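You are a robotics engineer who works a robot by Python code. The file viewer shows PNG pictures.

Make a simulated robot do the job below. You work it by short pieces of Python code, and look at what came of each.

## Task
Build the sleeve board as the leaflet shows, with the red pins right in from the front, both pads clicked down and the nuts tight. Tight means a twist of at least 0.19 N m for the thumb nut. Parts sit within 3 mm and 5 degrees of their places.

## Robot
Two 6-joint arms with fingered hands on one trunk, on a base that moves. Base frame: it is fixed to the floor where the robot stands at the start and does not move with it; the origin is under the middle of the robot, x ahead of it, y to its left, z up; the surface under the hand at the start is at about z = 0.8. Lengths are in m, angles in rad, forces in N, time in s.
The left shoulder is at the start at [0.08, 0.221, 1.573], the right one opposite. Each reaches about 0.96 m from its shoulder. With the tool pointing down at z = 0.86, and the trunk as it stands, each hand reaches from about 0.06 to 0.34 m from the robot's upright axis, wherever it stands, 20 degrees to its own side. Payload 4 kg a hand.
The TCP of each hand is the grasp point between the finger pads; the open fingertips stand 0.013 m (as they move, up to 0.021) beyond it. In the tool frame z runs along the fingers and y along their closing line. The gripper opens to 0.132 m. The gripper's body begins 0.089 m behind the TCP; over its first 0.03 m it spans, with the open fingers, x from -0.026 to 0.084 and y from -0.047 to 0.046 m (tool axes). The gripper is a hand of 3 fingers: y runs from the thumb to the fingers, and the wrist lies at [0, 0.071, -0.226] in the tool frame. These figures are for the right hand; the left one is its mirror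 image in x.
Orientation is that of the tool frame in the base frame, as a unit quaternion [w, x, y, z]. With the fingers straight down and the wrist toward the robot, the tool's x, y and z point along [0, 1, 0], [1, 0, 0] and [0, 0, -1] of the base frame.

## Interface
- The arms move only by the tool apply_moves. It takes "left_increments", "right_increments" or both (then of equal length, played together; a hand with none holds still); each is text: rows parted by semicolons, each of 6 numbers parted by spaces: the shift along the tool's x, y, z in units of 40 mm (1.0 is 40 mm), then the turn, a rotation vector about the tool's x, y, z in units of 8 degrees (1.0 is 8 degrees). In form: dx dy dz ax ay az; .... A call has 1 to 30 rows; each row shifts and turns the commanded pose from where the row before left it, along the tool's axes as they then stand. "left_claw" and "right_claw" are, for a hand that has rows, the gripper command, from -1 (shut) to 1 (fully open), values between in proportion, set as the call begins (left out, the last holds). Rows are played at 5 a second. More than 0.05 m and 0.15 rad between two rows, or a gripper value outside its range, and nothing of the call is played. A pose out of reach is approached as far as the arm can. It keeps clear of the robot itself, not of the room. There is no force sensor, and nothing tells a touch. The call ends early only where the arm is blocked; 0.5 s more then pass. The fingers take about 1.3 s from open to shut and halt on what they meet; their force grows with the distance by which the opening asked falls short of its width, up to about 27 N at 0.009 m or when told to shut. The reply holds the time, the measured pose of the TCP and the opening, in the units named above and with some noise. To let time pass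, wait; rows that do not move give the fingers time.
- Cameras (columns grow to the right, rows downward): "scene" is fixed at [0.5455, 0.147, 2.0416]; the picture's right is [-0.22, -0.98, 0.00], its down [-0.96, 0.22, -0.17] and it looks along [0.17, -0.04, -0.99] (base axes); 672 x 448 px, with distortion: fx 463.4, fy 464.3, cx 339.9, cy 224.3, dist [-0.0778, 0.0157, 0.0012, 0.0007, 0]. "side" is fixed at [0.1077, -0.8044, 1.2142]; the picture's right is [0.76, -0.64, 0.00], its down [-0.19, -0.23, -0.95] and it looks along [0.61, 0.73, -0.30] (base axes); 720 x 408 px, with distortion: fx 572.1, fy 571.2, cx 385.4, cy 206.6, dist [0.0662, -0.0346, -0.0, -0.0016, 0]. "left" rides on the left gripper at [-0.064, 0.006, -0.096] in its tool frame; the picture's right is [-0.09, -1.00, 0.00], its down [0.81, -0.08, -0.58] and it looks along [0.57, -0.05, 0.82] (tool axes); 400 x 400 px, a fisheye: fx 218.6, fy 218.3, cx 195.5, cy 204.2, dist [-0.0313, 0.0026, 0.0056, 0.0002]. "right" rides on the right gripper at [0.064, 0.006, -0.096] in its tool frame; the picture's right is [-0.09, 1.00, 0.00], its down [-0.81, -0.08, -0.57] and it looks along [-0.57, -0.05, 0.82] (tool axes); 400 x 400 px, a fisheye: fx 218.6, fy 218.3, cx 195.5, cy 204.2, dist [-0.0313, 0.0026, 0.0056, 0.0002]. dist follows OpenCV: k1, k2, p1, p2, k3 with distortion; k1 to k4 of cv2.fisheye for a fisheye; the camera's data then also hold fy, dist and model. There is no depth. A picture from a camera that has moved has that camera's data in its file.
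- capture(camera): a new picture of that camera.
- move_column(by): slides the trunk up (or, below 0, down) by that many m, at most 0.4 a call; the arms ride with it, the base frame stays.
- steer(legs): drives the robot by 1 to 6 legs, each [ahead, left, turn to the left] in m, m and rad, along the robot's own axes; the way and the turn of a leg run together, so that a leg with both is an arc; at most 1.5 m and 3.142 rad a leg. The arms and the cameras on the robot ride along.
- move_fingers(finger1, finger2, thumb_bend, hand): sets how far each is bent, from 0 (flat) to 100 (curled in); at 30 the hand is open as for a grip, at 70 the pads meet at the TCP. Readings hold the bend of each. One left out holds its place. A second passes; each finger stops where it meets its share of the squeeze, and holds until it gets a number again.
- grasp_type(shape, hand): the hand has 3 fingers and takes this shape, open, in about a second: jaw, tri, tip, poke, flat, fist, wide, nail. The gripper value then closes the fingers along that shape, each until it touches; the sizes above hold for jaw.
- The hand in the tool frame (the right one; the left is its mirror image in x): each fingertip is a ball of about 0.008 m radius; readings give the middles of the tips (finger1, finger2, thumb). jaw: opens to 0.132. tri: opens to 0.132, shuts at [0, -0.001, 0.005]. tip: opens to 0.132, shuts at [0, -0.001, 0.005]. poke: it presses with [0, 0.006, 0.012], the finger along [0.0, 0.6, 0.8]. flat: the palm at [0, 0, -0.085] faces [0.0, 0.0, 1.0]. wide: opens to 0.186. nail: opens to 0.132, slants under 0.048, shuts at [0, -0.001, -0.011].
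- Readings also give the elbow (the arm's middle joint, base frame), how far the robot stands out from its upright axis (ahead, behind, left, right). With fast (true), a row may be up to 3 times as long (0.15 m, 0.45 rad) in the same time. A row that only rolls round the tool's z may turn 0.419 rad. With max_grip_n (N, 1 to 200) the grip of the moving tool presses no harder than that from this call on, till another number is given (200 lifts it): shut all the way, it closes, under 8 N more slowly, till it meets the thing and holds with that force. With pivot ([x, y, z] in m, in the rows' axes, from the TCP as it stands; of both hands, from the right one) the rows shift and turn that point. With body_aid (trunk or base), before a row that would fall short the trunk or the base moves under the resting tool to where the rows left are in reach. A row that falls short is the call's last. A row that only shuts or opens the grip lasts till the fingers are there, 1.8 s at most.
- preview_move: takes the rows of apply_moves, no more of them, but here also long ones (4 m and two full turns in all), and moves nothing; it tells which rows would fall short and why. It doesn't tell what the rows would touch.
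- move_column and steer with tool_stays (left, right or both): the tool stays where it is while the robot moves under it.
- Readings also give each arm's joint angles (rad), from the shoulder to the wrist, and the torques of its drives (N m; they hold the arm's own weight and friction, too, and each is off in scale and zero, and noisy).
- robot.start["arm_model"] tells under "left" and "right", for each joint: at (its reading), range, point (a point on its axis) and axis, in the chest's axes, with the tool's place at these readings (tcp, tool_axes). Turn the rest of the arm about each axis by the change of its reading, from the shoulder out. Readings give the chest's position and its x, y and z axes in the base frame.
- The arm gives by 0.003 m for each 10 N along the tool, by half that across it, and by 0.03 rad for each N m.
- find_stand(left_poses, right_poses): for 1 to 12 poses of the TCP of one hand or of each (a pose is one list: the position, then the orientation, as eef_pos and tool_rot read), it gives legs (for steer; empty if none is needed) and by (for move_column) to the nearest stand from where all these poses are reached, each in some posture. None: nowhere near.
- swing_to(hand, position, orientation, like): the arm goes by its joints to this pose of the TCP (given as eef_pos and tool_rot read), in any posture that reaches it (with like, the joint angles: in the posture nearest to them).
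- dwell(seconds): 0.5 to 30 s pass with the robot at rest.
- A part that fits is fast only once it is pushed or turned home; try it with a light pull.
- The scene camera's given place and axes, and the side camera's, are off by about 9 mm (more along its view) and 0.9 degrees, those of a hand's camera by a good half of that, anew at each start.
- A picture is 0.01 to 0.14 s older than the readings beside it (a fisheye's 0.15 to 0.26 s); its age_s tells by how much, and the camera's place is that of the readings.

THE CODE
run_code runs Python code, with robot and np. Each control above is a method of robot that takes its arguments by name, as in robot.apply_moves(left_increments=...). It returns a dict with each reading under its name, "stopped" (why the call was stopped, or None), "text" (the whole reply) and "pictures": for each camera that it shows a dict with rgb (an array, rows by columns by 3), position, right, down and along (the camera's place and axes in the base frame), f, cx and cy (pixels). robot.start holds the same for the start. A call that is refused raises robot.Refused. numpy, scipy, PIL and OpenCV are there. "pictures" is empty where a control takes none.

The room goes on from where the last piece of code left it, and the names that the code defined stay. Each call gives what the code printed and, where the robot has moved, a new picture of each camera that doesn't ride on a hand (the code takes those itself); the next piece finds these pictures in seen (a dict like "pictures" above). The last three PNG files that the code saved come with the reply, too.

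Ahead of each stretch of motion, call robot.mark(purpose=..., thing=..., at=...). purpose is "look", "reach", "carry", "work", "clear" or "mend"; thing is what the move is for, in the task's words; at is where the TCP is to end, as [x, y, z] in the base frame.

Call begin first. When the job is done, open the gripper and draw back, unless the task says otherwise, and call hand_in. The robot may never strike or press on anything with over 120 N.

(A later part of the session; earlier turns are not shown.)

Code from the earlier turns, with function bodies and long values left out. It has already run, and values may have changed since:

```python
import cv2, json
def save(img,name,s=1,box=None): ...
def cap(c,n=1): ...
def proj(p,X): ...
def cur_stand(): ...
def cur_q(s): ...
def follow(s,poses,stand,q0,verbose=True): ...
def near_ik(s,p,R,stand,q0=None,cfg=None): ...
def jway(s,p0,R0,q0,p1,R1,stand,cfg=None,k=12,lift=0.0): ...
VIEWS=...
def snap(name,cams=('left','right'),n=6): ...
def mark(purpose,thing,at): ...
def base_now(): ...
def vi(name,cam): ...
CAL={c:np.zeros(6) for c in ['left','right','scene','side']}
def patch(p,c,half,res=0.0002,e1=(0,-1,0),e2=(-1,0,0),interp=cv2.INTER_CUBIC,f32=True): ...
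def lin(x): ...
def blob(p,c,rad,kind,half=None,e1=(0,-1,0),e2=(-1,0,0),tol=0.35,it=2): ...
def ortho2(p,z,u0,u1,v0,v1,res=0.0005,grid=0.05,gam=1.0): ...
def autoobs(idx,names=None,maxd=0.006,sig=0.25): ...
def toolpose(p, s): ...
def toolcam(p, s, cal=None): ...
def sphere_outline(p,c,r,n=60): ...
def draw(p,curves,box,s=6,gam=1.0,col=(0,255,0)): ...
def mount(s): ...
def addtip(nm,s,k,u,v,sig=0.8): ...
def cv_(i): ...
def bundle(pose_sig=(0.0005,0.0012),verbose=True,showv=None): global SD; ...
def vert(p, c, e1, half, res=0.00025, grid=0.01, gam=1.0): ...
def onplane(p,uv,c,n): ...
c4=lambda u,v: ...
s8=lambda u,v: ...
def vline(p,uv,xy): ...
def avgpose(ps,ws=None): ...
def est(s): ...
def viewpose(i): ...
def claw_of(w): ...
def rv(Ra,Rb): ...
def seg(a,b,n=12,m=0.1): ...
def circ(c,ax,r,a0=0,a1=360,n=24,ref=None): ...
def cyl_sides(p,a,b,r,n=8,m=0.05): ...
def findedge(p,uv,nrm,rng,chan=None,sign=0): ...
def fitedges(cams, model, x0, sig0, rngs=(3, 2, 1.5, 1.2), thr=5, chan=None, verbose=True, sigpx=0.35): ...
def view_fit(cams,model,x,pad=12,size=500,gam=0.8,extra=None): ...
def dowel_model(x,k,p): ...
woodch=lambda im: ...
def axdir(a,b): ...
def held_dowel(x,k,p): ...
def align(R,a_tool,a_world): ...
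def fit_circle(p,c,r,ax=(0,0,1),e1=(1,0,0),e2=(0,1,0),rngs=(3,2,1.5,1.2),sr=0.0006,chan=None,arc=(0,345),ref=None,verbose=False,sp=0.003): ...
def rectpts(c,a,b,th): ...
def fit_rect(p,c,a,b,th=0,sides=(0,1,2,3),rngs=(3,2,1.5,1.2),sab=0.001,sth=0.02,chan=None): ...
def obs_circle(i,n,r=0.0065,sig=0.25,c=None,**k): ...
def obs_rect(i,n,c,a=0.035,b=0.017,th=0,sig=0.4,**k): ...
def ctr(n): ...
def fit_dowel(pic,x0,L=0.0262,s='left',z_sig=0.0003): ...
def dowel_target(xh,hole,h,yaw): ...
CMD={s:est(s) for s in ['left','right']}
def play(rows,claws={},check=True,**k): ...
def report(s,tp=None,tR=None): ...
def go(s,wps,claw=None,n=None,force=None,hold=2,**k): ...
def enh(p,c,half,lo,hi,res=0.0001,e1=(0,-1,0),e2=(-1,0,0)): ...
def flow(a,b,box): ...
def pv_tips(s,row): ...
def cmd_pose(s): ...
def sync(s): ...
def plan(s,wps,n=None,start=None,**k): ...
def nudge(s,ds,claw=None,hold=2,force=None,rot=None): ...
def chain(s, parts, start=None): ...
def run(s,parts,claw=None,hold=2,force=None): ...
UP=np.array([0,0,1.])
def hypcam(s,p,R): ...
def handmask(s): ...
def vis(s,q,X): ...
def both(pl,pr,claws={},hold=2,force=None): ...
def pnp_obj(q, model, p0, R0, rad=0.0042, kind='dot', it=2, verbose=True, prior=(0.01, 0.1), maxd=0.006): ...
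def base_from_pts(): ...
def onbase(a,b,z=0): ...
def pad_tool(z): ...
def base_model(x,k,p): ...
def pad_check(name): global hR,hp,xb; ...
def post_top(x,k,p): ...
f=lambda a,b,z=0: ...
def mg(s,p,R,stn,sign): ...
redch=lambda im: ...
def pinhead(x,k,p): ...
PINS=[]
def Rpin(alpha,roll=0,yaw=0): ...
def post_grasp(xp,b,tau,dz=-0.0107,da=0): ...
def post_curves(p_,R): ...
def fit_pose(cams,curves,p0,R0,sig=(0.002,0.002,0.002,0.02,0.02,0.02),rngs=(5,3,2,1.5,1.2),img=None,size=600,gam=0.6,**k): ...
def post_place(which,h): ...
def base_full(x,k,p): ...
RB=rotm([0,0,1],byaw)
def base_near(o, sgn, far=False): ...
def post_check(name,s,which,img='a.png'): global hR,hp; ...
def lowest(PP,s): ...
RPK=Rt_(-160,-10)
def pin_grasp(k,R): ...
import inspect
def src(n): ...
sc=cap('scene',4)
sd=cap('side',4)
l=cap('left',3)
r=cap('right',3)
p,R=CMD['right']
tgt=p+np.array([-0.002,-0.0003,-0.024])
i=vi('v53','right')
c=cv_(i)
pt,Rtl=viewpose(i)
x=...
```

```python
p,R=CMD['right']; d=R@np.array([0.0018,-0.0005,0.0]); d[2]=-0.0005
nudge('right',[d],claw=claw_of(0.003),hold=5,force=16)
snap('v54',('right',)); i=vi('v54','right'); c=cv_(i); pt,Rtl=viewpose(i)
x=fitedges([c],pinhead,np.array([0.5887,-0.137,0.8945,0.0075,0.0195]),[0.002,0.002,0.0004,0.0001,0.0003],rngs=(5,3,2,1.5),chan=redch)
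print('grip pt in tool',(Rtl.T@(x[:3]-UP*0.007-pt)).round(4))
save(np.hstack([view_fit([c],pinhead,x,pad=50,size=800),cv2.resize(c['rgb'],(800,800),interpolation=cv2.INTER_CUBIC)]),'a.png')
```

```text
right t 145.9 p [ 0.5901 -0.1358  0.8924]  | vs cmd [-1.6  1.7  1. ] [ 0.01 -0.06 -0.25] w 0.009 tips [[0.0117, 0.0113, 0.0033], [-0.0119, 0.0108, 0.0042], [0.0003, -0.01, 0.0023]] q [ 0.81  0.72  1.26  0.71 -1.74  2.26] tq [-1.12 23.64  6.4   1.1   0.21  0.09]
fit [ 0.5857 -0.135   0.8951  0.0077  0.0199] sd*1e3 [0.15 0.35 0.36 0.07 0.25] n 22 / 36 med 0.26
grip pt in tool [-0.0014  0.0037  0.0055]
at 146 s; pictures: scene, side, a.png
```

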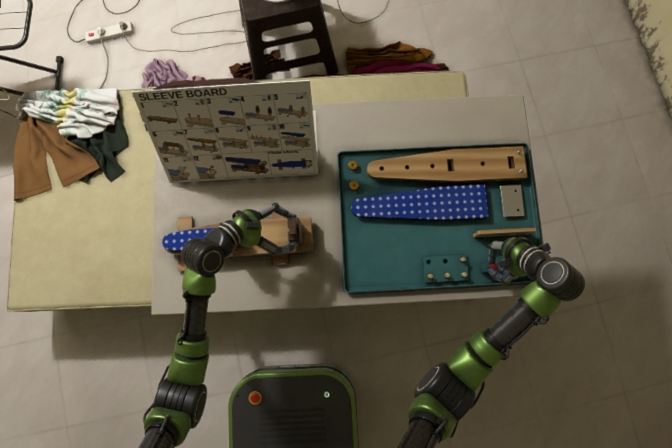

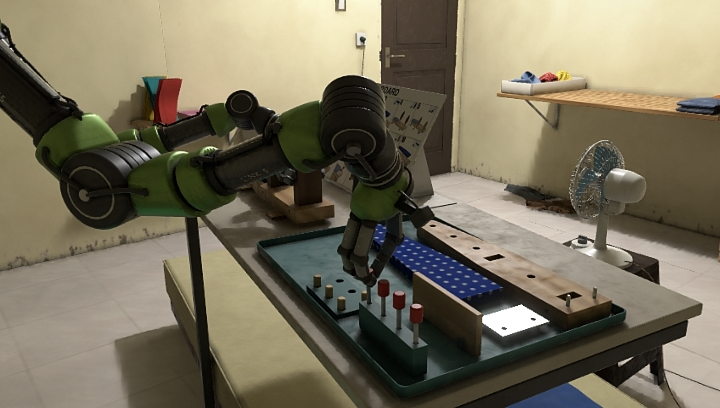

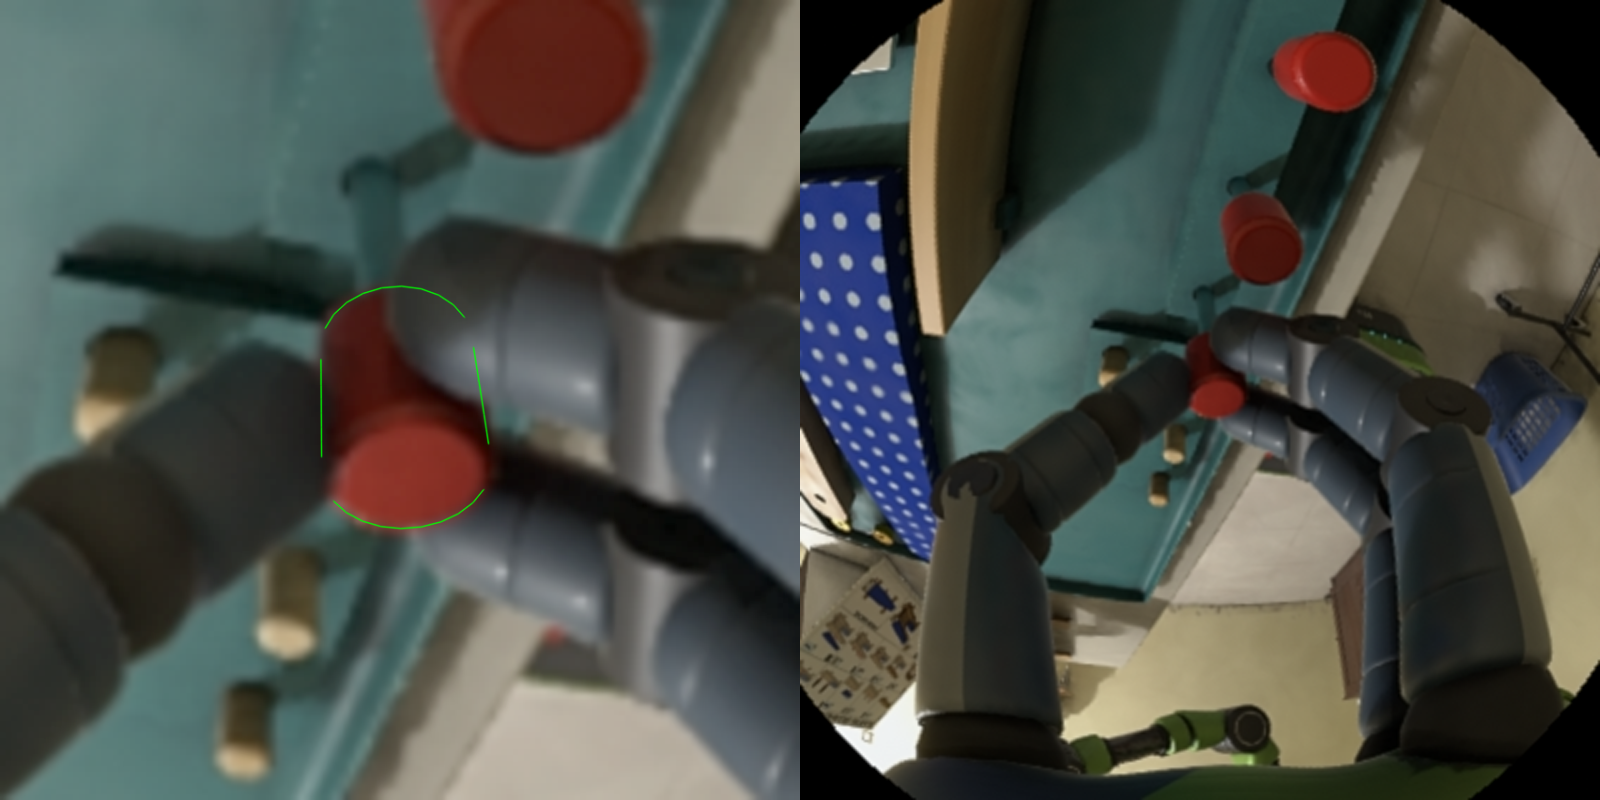

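```python
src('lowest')
RIN=Rpin(10,15,np.degrees(0.010)); ax_t=RPK.T@np.array([0,0,-1.]); print(RIN@ax_t, RIN.round(3))
st=cur_stand(); q0=cur_q('right')
H2=onbase(-0.045,-0.1704,-0.012); H1=onbase(-0.045,0,-0.012); print(H2,H1)
gp=np.array([0,0.0035,0.0047]); tip_t=gp+ax_t*0.083
pre=H2-RB[:,0]*0.025+UP*0.003-RIN@tip_t; print(pre)
p,R=CMD['right']; p1=p+np.array([-0.0016,0.0017,0.046])
q1=near_ik('right',p1,R,st,q0)
way,q2=jway('right',p1,R,q1,pre+np.array([-0.015,-0.03,0.025]),RIN,st,k=10,lift=0.04)
for w in way: print(w[0].round(3),'tip',(w[0]+w[1]@tip_t).round(3),'cam',(w[0]+w[1]@np.array([0.064,0,-0.096])).round(3),'wrist',(w[0]+w[1]@np.array([0,0.071,-0.226])).round(3))
follow('right',way+[(pre,RIN),(pre+np.array([0.095,0,0]),RIN)],st,q1)
print(lowest([(pre,RIN)],'right'))
```

```text
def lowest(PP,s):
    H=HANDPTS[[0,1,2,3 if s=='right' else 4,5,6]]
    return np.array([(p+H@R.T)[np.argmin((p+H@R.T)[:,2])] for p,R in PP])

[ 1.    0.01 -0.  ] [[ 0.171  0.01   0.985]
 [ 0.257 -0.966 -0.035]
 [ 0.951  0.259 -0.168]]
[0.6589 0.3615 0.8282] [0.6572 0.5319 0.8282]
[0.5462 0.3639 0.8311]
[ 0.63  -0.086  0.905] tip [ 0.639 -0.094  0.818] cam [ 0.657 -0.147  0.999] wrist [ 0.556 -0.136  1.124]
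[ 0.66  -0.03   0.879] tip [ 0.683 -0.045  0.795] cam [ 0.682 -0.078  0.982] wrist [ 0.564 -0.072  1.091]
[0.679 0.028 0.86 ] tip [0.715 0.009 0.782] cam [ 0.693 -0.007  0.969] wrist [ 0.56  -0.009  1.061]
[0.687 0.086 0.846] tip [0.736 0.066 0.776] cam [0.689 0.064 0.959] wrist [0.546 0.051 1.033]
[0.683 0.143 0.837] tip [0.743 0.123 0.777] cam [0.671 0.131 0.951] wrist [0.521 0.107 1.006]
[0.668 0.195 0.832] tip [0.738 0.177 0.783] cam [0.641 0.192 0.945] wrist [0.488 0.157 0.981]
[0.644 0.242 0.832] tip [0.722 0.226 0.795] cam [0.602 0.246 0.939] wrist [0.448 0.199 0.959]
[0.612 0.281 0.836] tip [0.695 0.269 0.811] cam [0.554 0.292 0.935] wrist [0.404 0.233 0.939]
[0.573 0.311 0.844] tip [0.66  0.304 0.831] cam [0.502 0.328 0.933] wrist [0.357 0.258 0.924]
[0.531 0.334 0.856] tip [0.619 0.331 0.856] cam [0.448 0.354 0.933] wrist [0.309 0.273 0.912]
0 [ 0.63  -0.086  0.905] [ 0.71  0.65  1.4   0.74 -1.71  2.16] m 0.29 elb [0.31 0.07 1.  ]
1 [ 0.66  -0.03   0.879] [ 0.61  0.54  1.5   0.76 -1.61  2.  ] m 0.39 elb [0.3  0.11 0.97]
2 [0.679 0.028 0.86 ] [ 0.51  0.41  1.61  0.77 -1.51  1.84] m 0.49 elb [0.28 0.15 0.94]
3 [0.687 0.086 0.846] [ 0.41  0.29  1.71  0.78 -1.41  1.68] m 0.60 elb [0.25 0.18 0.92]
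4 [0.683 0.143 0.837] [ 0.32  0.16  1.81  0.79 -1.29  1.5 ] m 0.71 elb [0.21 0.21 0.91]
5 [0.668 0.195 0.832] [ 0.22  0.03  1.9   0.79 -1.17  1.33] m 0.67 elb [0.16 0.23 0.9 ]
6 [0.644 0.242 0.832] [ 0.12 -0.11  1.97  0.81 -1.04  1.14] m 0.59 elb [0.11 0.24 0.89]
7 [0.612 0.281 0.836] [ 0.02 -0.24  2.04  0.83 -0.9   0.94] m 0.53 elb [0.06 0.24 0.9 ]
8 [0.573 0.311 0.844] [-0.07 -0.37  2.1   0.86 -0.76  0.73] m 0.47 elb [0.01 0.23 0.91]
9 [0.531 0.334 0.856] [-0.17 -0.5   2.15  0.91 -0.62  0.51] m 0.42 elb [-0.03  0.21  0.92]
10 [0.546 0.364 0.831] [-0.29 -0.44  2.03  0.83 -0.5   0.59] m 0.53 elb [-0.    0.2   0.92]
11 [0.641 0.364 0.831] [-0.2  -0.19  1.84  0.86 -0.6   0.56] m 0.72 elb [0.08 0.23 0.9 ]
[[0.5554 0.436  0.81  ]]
at 146 s; pictures: none, as the robot has not moved
```

```python
def pin_carry(p_l,R0,pre,R1,st,q0,zs,us):
    way,_=jway('right',p_l,R0,near_ik('right',p_l,R0,st,q0),pre,R1,st,k=len(zs)+1)
    out=[]
    for k,(z,u) in enumerate(zip(zs,us)):
        t=(k+1)/(len(zs)+1); out.append((np.array([u,p_l[1]+(pre[1]-p_l[1])*(1-(1-t)**1.25),z]),way[k][1]))
    return out+[(pre,R1)]
p,R=CMD['right']; p1=p+np.array([-0.0016,0.0017,0.046])
W=pin_carry(p1,R,pre,RIN,st,q0,[0.955,0.945,0.915,0.875],[0.585,0.565,0.545,0.535])
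parts=[([(p+np.array([-0.0016,0.0017,0.020]),R),(p1,R)],dict(n=5,ease=0)),(W,dict(ease=2))]
rows,PP=chain('right',parts); print(len(rows))
for w in PP: print(w[0].round(3),'tip',(w[0]+w[1]@tip_t).round(3),'cam',(w[0]+w[1]@np.array([0.064,0,-0.096])).round(3))
print(follow('right',PP,st,q0,False))
```

```text
22
[ 0.591 -0.136  0.9  ] tip [ 0.587 -0.137  0.813] cam [ 0.618 -0.211  0.984]
[ 0.59  -0.136  0.91 ] tip [ 0.587 -0.136  0.822] cam [ 0.617 -0.211  0.993]
[ 0.59  -0.136  0.919] tip [ 0.587 -0.136  0.831] cam [ 0.617 -0.211  1.002]
[ 0.59  -0.136  0.928] tip [ 0.587 -0.136  0.841] cam [ 0.617 -0.211  1.012]
[ 0.59  -0.136  0.937] tip [ 0.587 -0.136  0.85 ] cam [ 0.617 -0.211  1.021]
[ 0.59  -0.122  0.941] tip [ 0.589 -0.124  0.853] cam [ 0.617 -0.193  1.027]
[ 0.589 -0.093  0.947] tip [ 0.594 -0.1    0.86 ] cam [ 0.616 -0.159  1.038]
[ 0.588 -0.058  0.952] tip [ 0.6   -0.068  0.866] cam [ 0.613 -0.116  1.049]
[ 0.586 -0.022  0.955] tip [ 0.606 -0.036  0.871] cam [ 0.608 -0.072  1.056]
[0.582 0.013 0.954] tip [ 0.61  -0.004  0.873] cam [ 0.6   -0.028  1.06 ]
[0.575 0.049 0.951] tip [0.612 0.03  0.874] cam [0.588 0.015 1.061]
[0.568 0.084 0.947] tip [0.613 0.064 0.874] cam [0.574 0.058 1.059]
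[0.561 0.119 0.942] tip [0.614 0.098 0.875] cam [0.559 0.1   1.055]
[0.554 0.154 0.932] tip [0.614 0.133 0.872] cam [0.542 0.142 1.047]
[0.548 0.188 0.921] tip [0.614 0.168 0.867] cam [0.526 0.183 1.034]
[0.543 0.221 0.909] tip [0.615 0.203 0.863] cam [0.511 0.222 1.02 ]
[0.538 0.255 0.896] tip [0.616 0.238 0.858] cam [0.496 0.26  1.003]
[0.535 0.286 0.881] tip [0.617 0.271 0.852] cam [0.483 0.296 0.983]
[0.536 0.313 0.866] tip [0.62  0.302 0.846] cam [0.473 0.327 0.962]
[0.539 0.338 0.851] tip [0.625 0.33  0.84 ] cam [0.466 0.355 0.939]
[0.543 0.356 0.838] tip [0.631 0.351 0.834] cam [0.463 0.375 0.918]
[0.546 0.364 0.831] tip [0.634 0.361 0.831] cam [0.463 0.384 0.908]
(array([-0.2929, -0.4388,  2.0344,  0.8328, -0.495 ,  0.5923]), np.float64(0.14359227989004508), np.float64(0.17513839062920833))
at 146 s; pictures: none, as the robot has not moved
```

```python
mark('carry','red pin',pre+np.array([0.095,0,-0.003]))
run('right',parts,hold=2)
snap('v55',('right','left')); i=vi('v55','right'); c=cv_(i); pt,Rtl=viewpose(i)
cs=[circ(H2,RB[:,0],0.0035),np.array([pt+Rtl@gp,pt+Rtl@tip_t])]
save(np.hstack([draw(c,cs,(120,60,280,220),5,0.7),cv2.resize(c['rgb'],(800,800),interpolation=cv2.INTER_CUBIC)]),'a.png')
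```

```text
right t 151.8 p [0.5468 0.3653 0.8309] err mm [ 0.6  1.4 -0.2] deg [-0.01 -0.07  0.19] | vs cmd [ 0.6  1.4 -0.2] [-0.01 -0.07  0.19] w 0.0069 tips [[0.0118, 0.0101, 0.0037], [-0.0115, 0.0107, 0.0038], [0.0003, -0.01, 0.0023]] q [-0.3  -0.44  2.04  0.84 -0.5   0.59] tq [-0.01  4.63  7.13  0.52  0.77 -0.24]
at 152 s; pictures: scene, side, a.png
```

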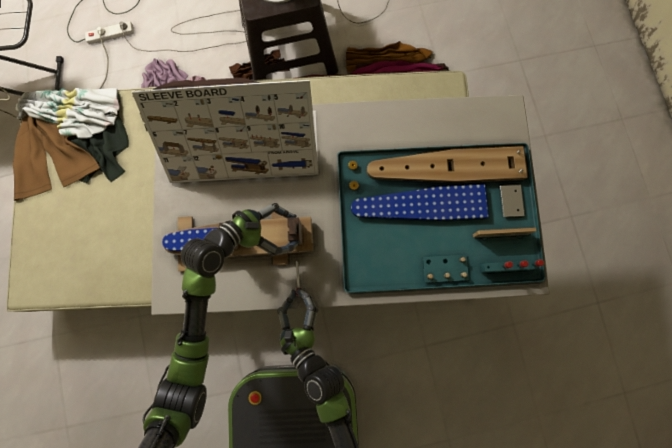

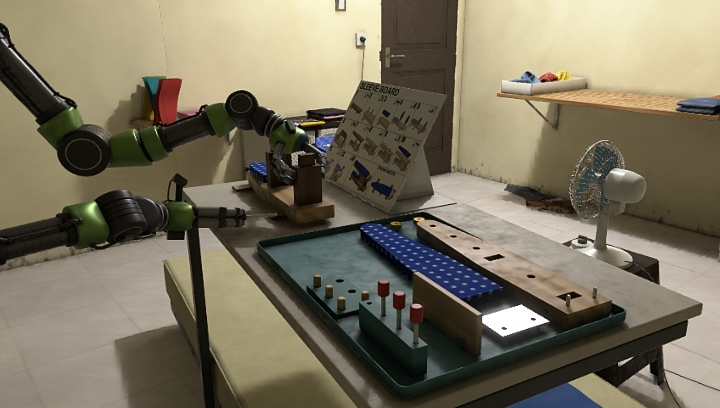

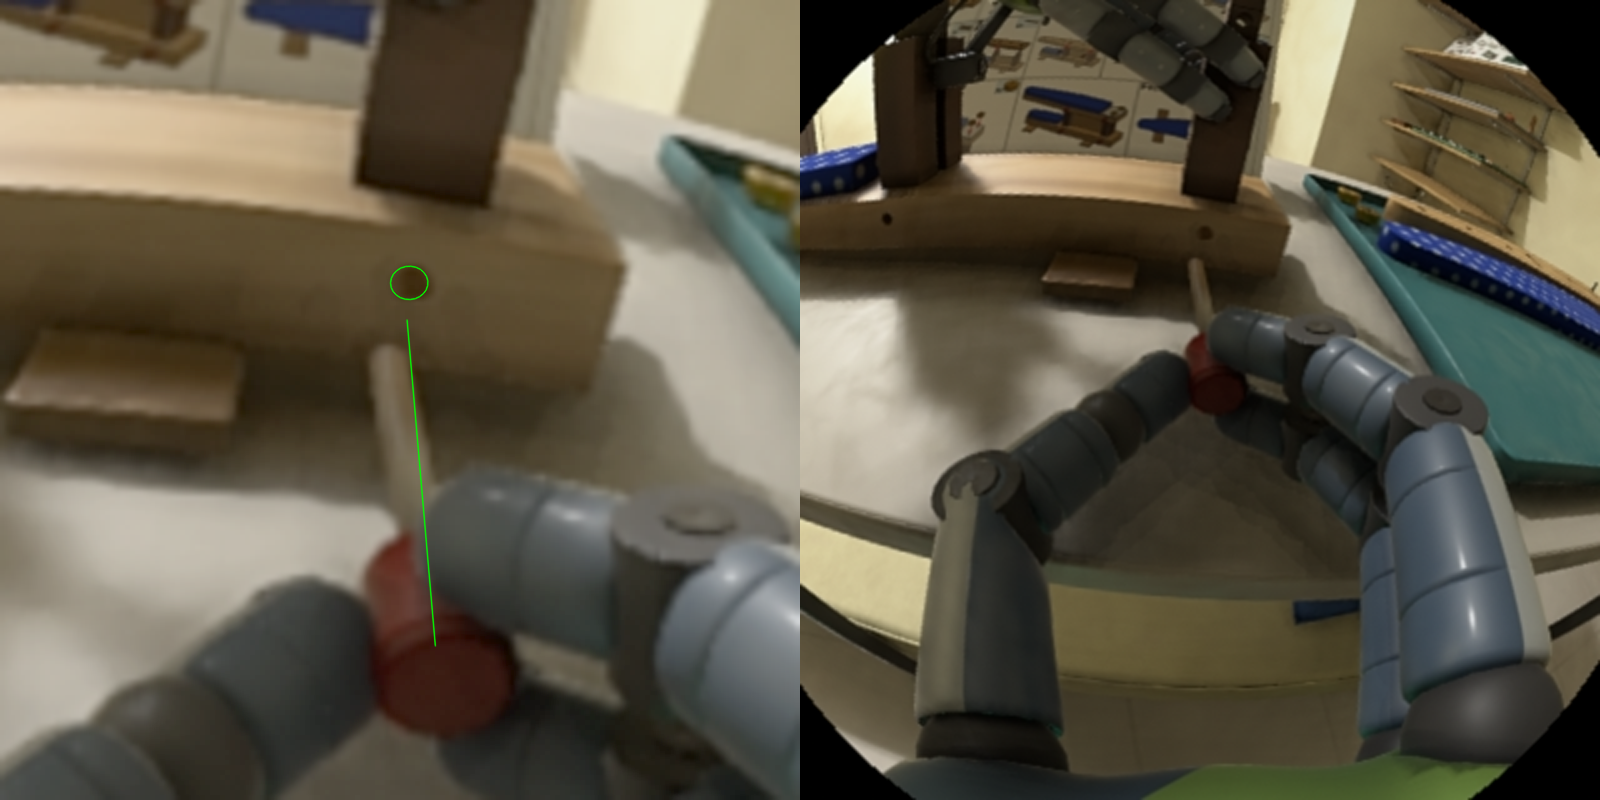

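```python
snap('v55f',('scene','side'),n=16)
cs_=cv_(vi('v55f','scene')); cd_=cv_(vi('v55f','side'))
ims=[]
for cc in (cs_,cd_):
    uv=proj(cc,np.array([pt+Rtl@tip_t]))[0]; box=(int(uv[0])-45,int(uv[1])-45,int(uv[0])+45,int(uv[1])+45)
    ims.append(np.vstack([draw(cc,[],box,9,0.8),draw(cc,cs,box,9,0.8)]))
save(np.hstack(ims),'a.png')
print(CAL['scene'],CAL['side'])
```

```text
[-0.0032 -0.0008 -0.0104  0.0013 -0.0099  0.007 ] [-0.0001 -0.0013 -0.0009 -0.0015 -0.0012 -0.0037]
at 152 s; pictures: a.png
```

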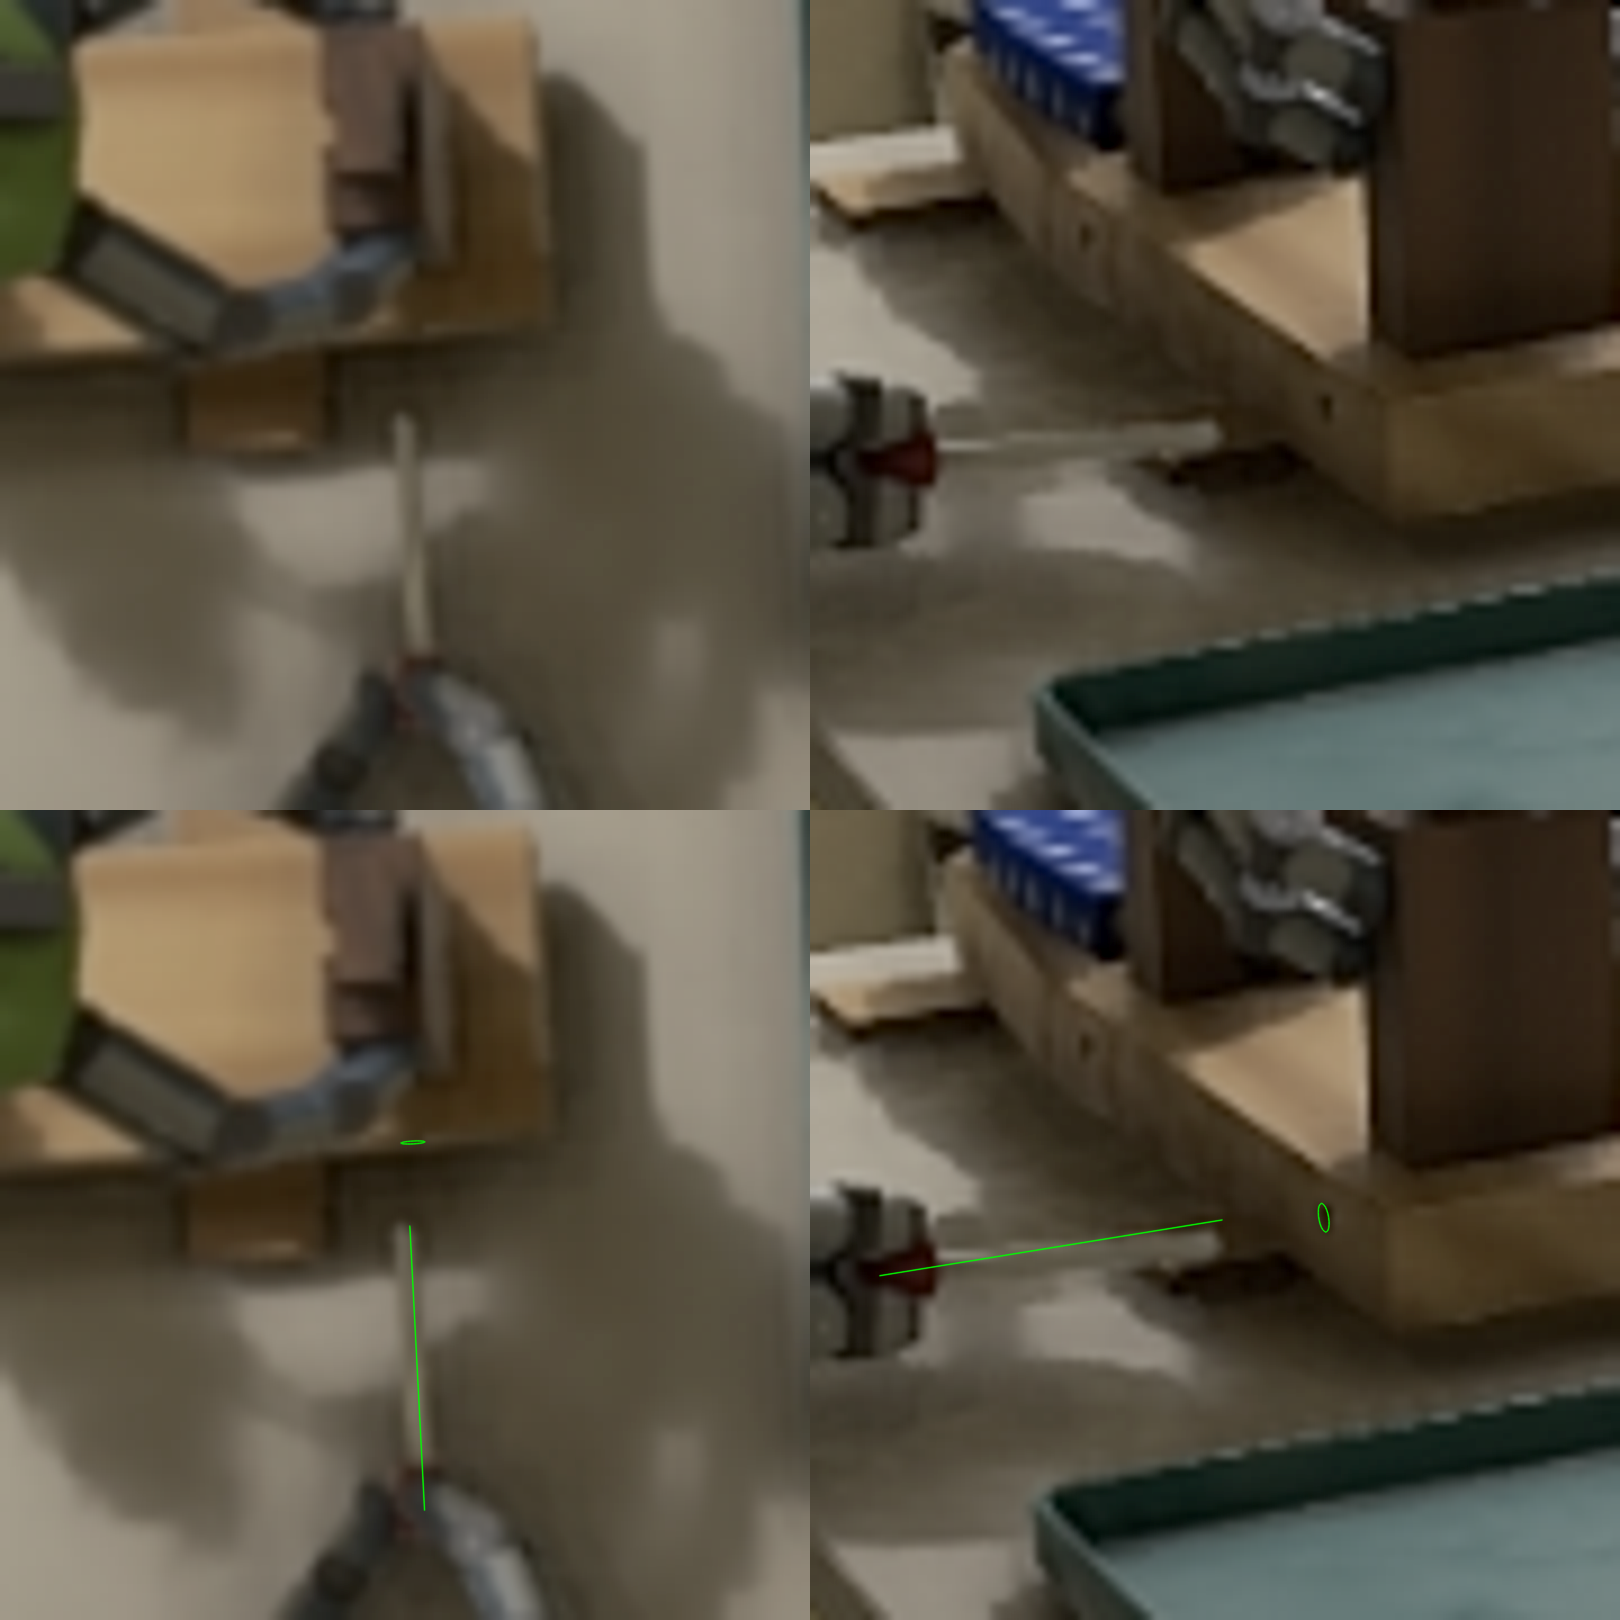

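```python
def pin_axis(x):
    a=np.array([1,x[3],x[4]]); return a/np.linalg.norm(a)
def pin_model(x,k,p):
    g=x[:3]; a=pin_axis(x); L=x[5]; tip=g+a*L; d=p['position']-g
    cs=cyl_sides(p,g+a*(0.035 if p['model']=='fisheye' else 0.02),tip-a*0.005,0.003,14,0)
    if p['model']=='fisheye':
        cs.append(circ(g-a*0.006,a,0.0076,110,250,10,ref=d))
        cs.append(circ(tip-a*0.0005,a,0.0024,-35,35,5,ref=d))
    else:
        cs.append(seg(tip-np.cross(a,d)/np.linalg.norm(np.cross(a,d))*0.001,tip+np.cross(a,d)/np.linalg.norm(np.cross(a,d))*0.001,3,0))
    return cs
g0=pt+Rtl@np.array([0.000,0.003,0.004])
x0=np.r_[g0,0.02,-0.085,0.083]
x=fitedges([c],pin_model,x0,[0.0007,0.001,0.001,0.05,0.05,0.0003],rngs=(3,2,1.5,1.2),thr=3)
print('tip',x[:3]+pin_axis(x)*x[5],'g in tool',Rtl.T@(x[:3]-pt),'axis tool',Rtl.T@pin_axis(x))
save(np.vstack([view_fit([c,cs_,cd_],pin_model,x,size=600),np.hstack([draw(c,[],(180,105,220,145),15,0.7),draw(c,pin_model(x,0,c)+[circ(H2,RB[:,0],0.0035)],(180,105,220,145),15,0.7),draw(c,pin_model(x,0,c),(188,170,228,210),15,0.7)])]),'a.png')
```

```text
fit [ 0.5508  0.3619  0.8319  0.0381 -0.0973  0.083 ] sd*1e3 [0.54 0.19 0.56 2.64 4.48 0.3 ] n 43 / 43 med 0.16
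tip [0.6333 0.365  0.8239] g in tool [0.0007 0.0038 0.0043] axis tool [ 0.0869 -0.0498  0.995 ]
at 152 s; pictures: a.png
```

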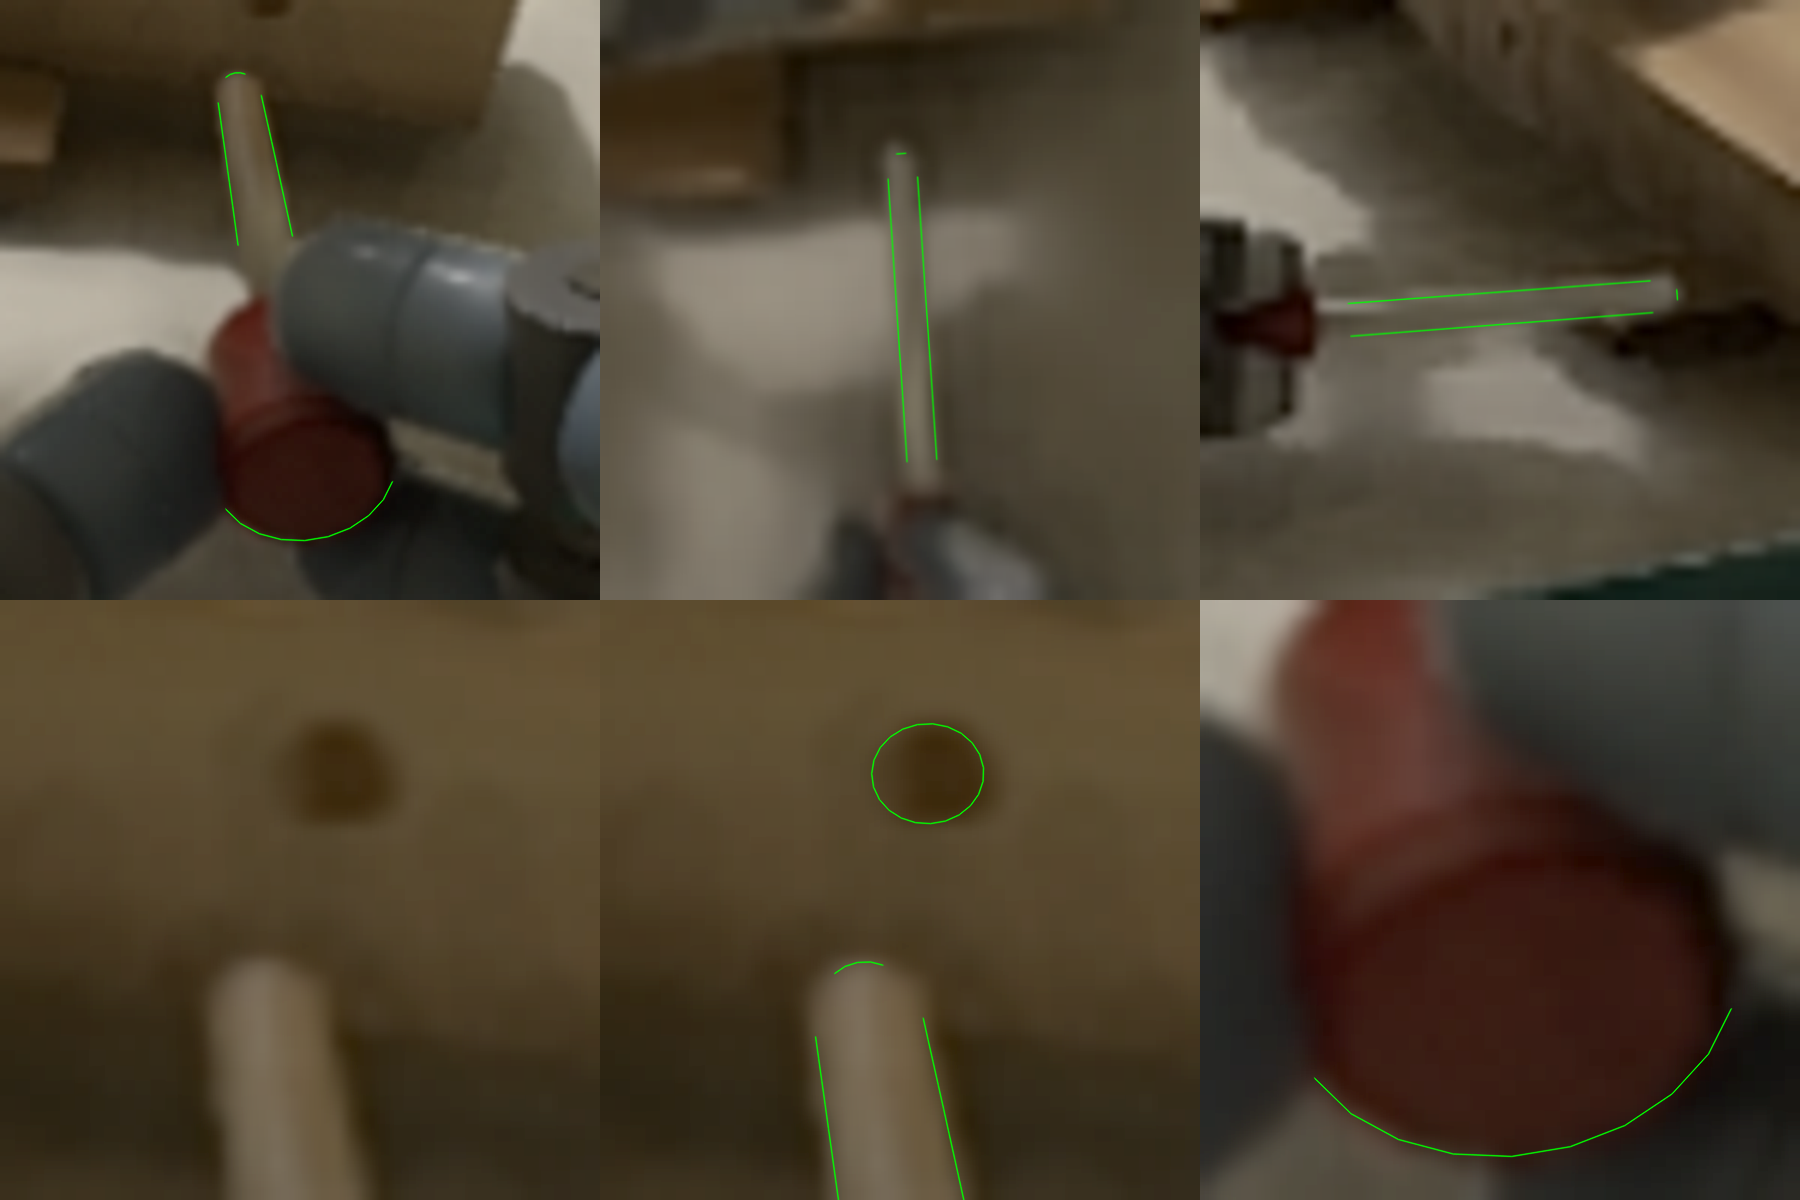

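```python
def boxl(p,R,lo,hi):
    C=np.array([[a,b,c_] for a in(lo[0],hi[0]) for b in(lo[1],hi[1]) for c_ in(lo[2],hi[2])]); E=[(0,1),(2,3),(4,5),(6,7),(0,2),(1,3),(4,6),(5,7),(0,4),(1,5),(2,6),(3,7)]
    return [p+C[[a,b]]@R.T for a,b in E]
bx=boxl(pt,Rtl,(-0.026,-0.047,-0.138),(0.026,0.046,-0.089))
ims=[]
for cc,hw in ((cs_,45),(cd_,60)):
    uv=proj(cc,np.array([pt+Rtl@np.array([0,0,-0.11])]))[0]; box=(int(uv[0])-hw,int(uv[1])-hw,int(uv[0])+hw,int(uv[1])+hw)
    ims.append(cv2.resize(draw(cc,bx+[seg([0.515,0.2,0.8],[0.515,0.6,0.8],10,0)],box,9,0.6),(800,800)))
save(np.hstack(ims),'a.png')
def hole_model(x,k,p):
    return [circ(H_+RB@np.array([0,x[0],x[1]]),RB[:,0],x[2],0,345,24) ]
for H_ in (H2,H1):
    xh_=fitedges([c],hole_model,[0,0,0.0035],[0.002,0.002,0.0001],rngs=(2,1.5,1.2),thr=2)
```

```text
fit [-0.0006  0.      0.0036] sd*1e3 [0.11 0.11 0.06] n 24 / 24 med 0.14
fit [-0.0017 -0.0002  0.0034] sd*1e3 [0.14 0.13 0.07] n 24 / 24 med 0.09
at 152 s; pictures: a.png
```

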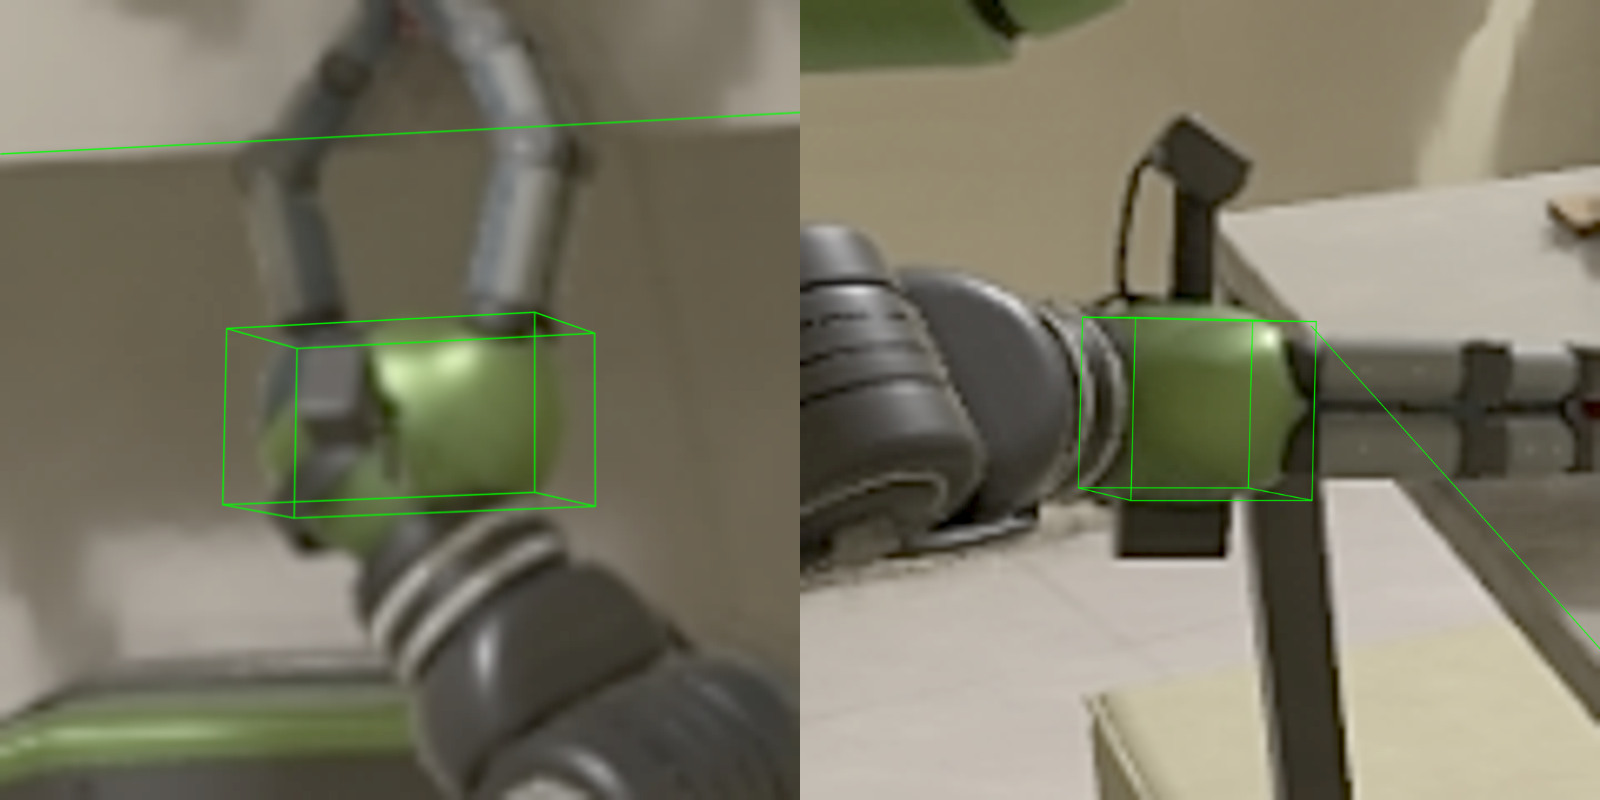

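```python
pl,Rl=est('left')
ims=[]
for cc,hw in ((cs_,40),(cd_,45)):
    uv=proj(cc,np.array([pl+Rl@np.array([0,0,-0.11])]))[0]; box=(int(uv[0])-hw,int(uv[1])-hw,int(uv[0])+hw,int(uv[1])+hw)
    ims.append(cv2.resize(draw(cc,boxl(pl,Rl,(-0.026,-0.047,-0.138),(0.026,0.046,-0.089)),box,9,0.6),(800,800)))
uv=proj(cd_,np.array([pt+Rtl@np.array([0,0,-0.11])]))[0]; hw=50; box=(int(uv[0])-hw,int(uv[1])-hw,int(uv[0])+hw,int(uv[1])+hw)
ims2=[cv2.resize(draw(cd_,[],box,9,0.5),(800,800)),cv2.resize(draw(sd,[],box,9,0.5),(800,800))]
save(np.vstack([np.hstack(ims),np.hstack(ims2)]),'a.png')
print([(i,v['name'],v['cam']) for i,v in enumerate(VIEWS)])
```

```text
[(0, 'v0', 'scene'), (1, 'v0', 'side'), (2, 'v0', 'left'), (3, 'v0', 'right'), (4, 'v1', 'left'), (5, 'v1', 'right'), (6, 'v1', 'scene'), (7, 'v1', 'side'), (8, 'v2', 'left'), (9, 'v2', 'right'), (10, 'v3', 'left'), (11, 'v3', 'right'), (12, 'v3', 'side'), (13, 'v3', 'scene'), (14, 'v4', 'left'), (15, 'v5', 'left'), (16, 'v6', 'left'), (17, 'v6', 'right'), (18, 'v6', 'side'), (19, 'v6', 'scene'), (20, 'v7', 'left'), (21, 'v7', 'side'), (22, 'v8', 'left'), (23, 'v8', 'side'), (24, 'v9', 'left'), (25, 'v10', 'left'), (26, 'v11', 'left'), (27, 'v11', 'side'), (28, 'v11', 'right'), (29, 'v12', 'left'), (30, 'v13', 'left'), (31, 'v14', 'left'), (32, 'v15', 'left'), (33, 'v16', 'left'), (34, 'v17', 'left'), (35, 'v18', 'left'), (36, 'v19', 'left'), (37, 'v20', 'left'), (38, 'v21', 'left'), (39, 'v22', 'left'), (40, 'v23', 'left'), (41, 'v24', 'left'), (42, 'v25', 'left'), (43, 'v26', 'left'), (44, 'v27', 'left'), (45, 'v28', 'left'), (46, 'v29', 'left'), (47, 'v30', 'left'), (48, 'v31', 'left'), (49, 'v31', 'right'), (50, 'v32', 'right'), (51, 'v33', 'right'), (52, 'v34', 'left'), (53, 'v34', 'right'), (54, 'v35', 'left'), (55, 'v35',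 'right'), (56, 'v36', 'right'), (57, 'v37', 'right'), (58, 'v37', 'left'), (59, 'v38', 'right'), (60, 'v38', 'left'), (61, 'v39', 'right'), (62, 'v39', 'left'), (63, 'v40', 'right'), (64, 'v41', 'right'), (65, 'v42', 'right'), (66, 'v43', 'right'), (67, 'v44', 'right'), (68, 'v44', 'left'), (69, 'v45', 'right'), (70, 'v46', 'right'), (71, 'v47', 'left'), (72, 'v47', 'right'), (73, 'v48', 'left'), (74, 'v49', 'left'), (75, 'v49', 'right'), (76, 'v50', 'left'), (77, 'v50', 'side'), (78, 'v50', 'scene'), (79, 'v51', 'left'), (80, 'v52', 'left'), (81, 'v52', 'right'), (82, 'v53', 'right'), (83, 'v54', 'right'), (84, 'v55', 'right'), (85, 'v55', 'left'), (86, 'v55f', 'scene'), (87, 'v55f', 'side')]
at 152 s; pictures: a.png
```

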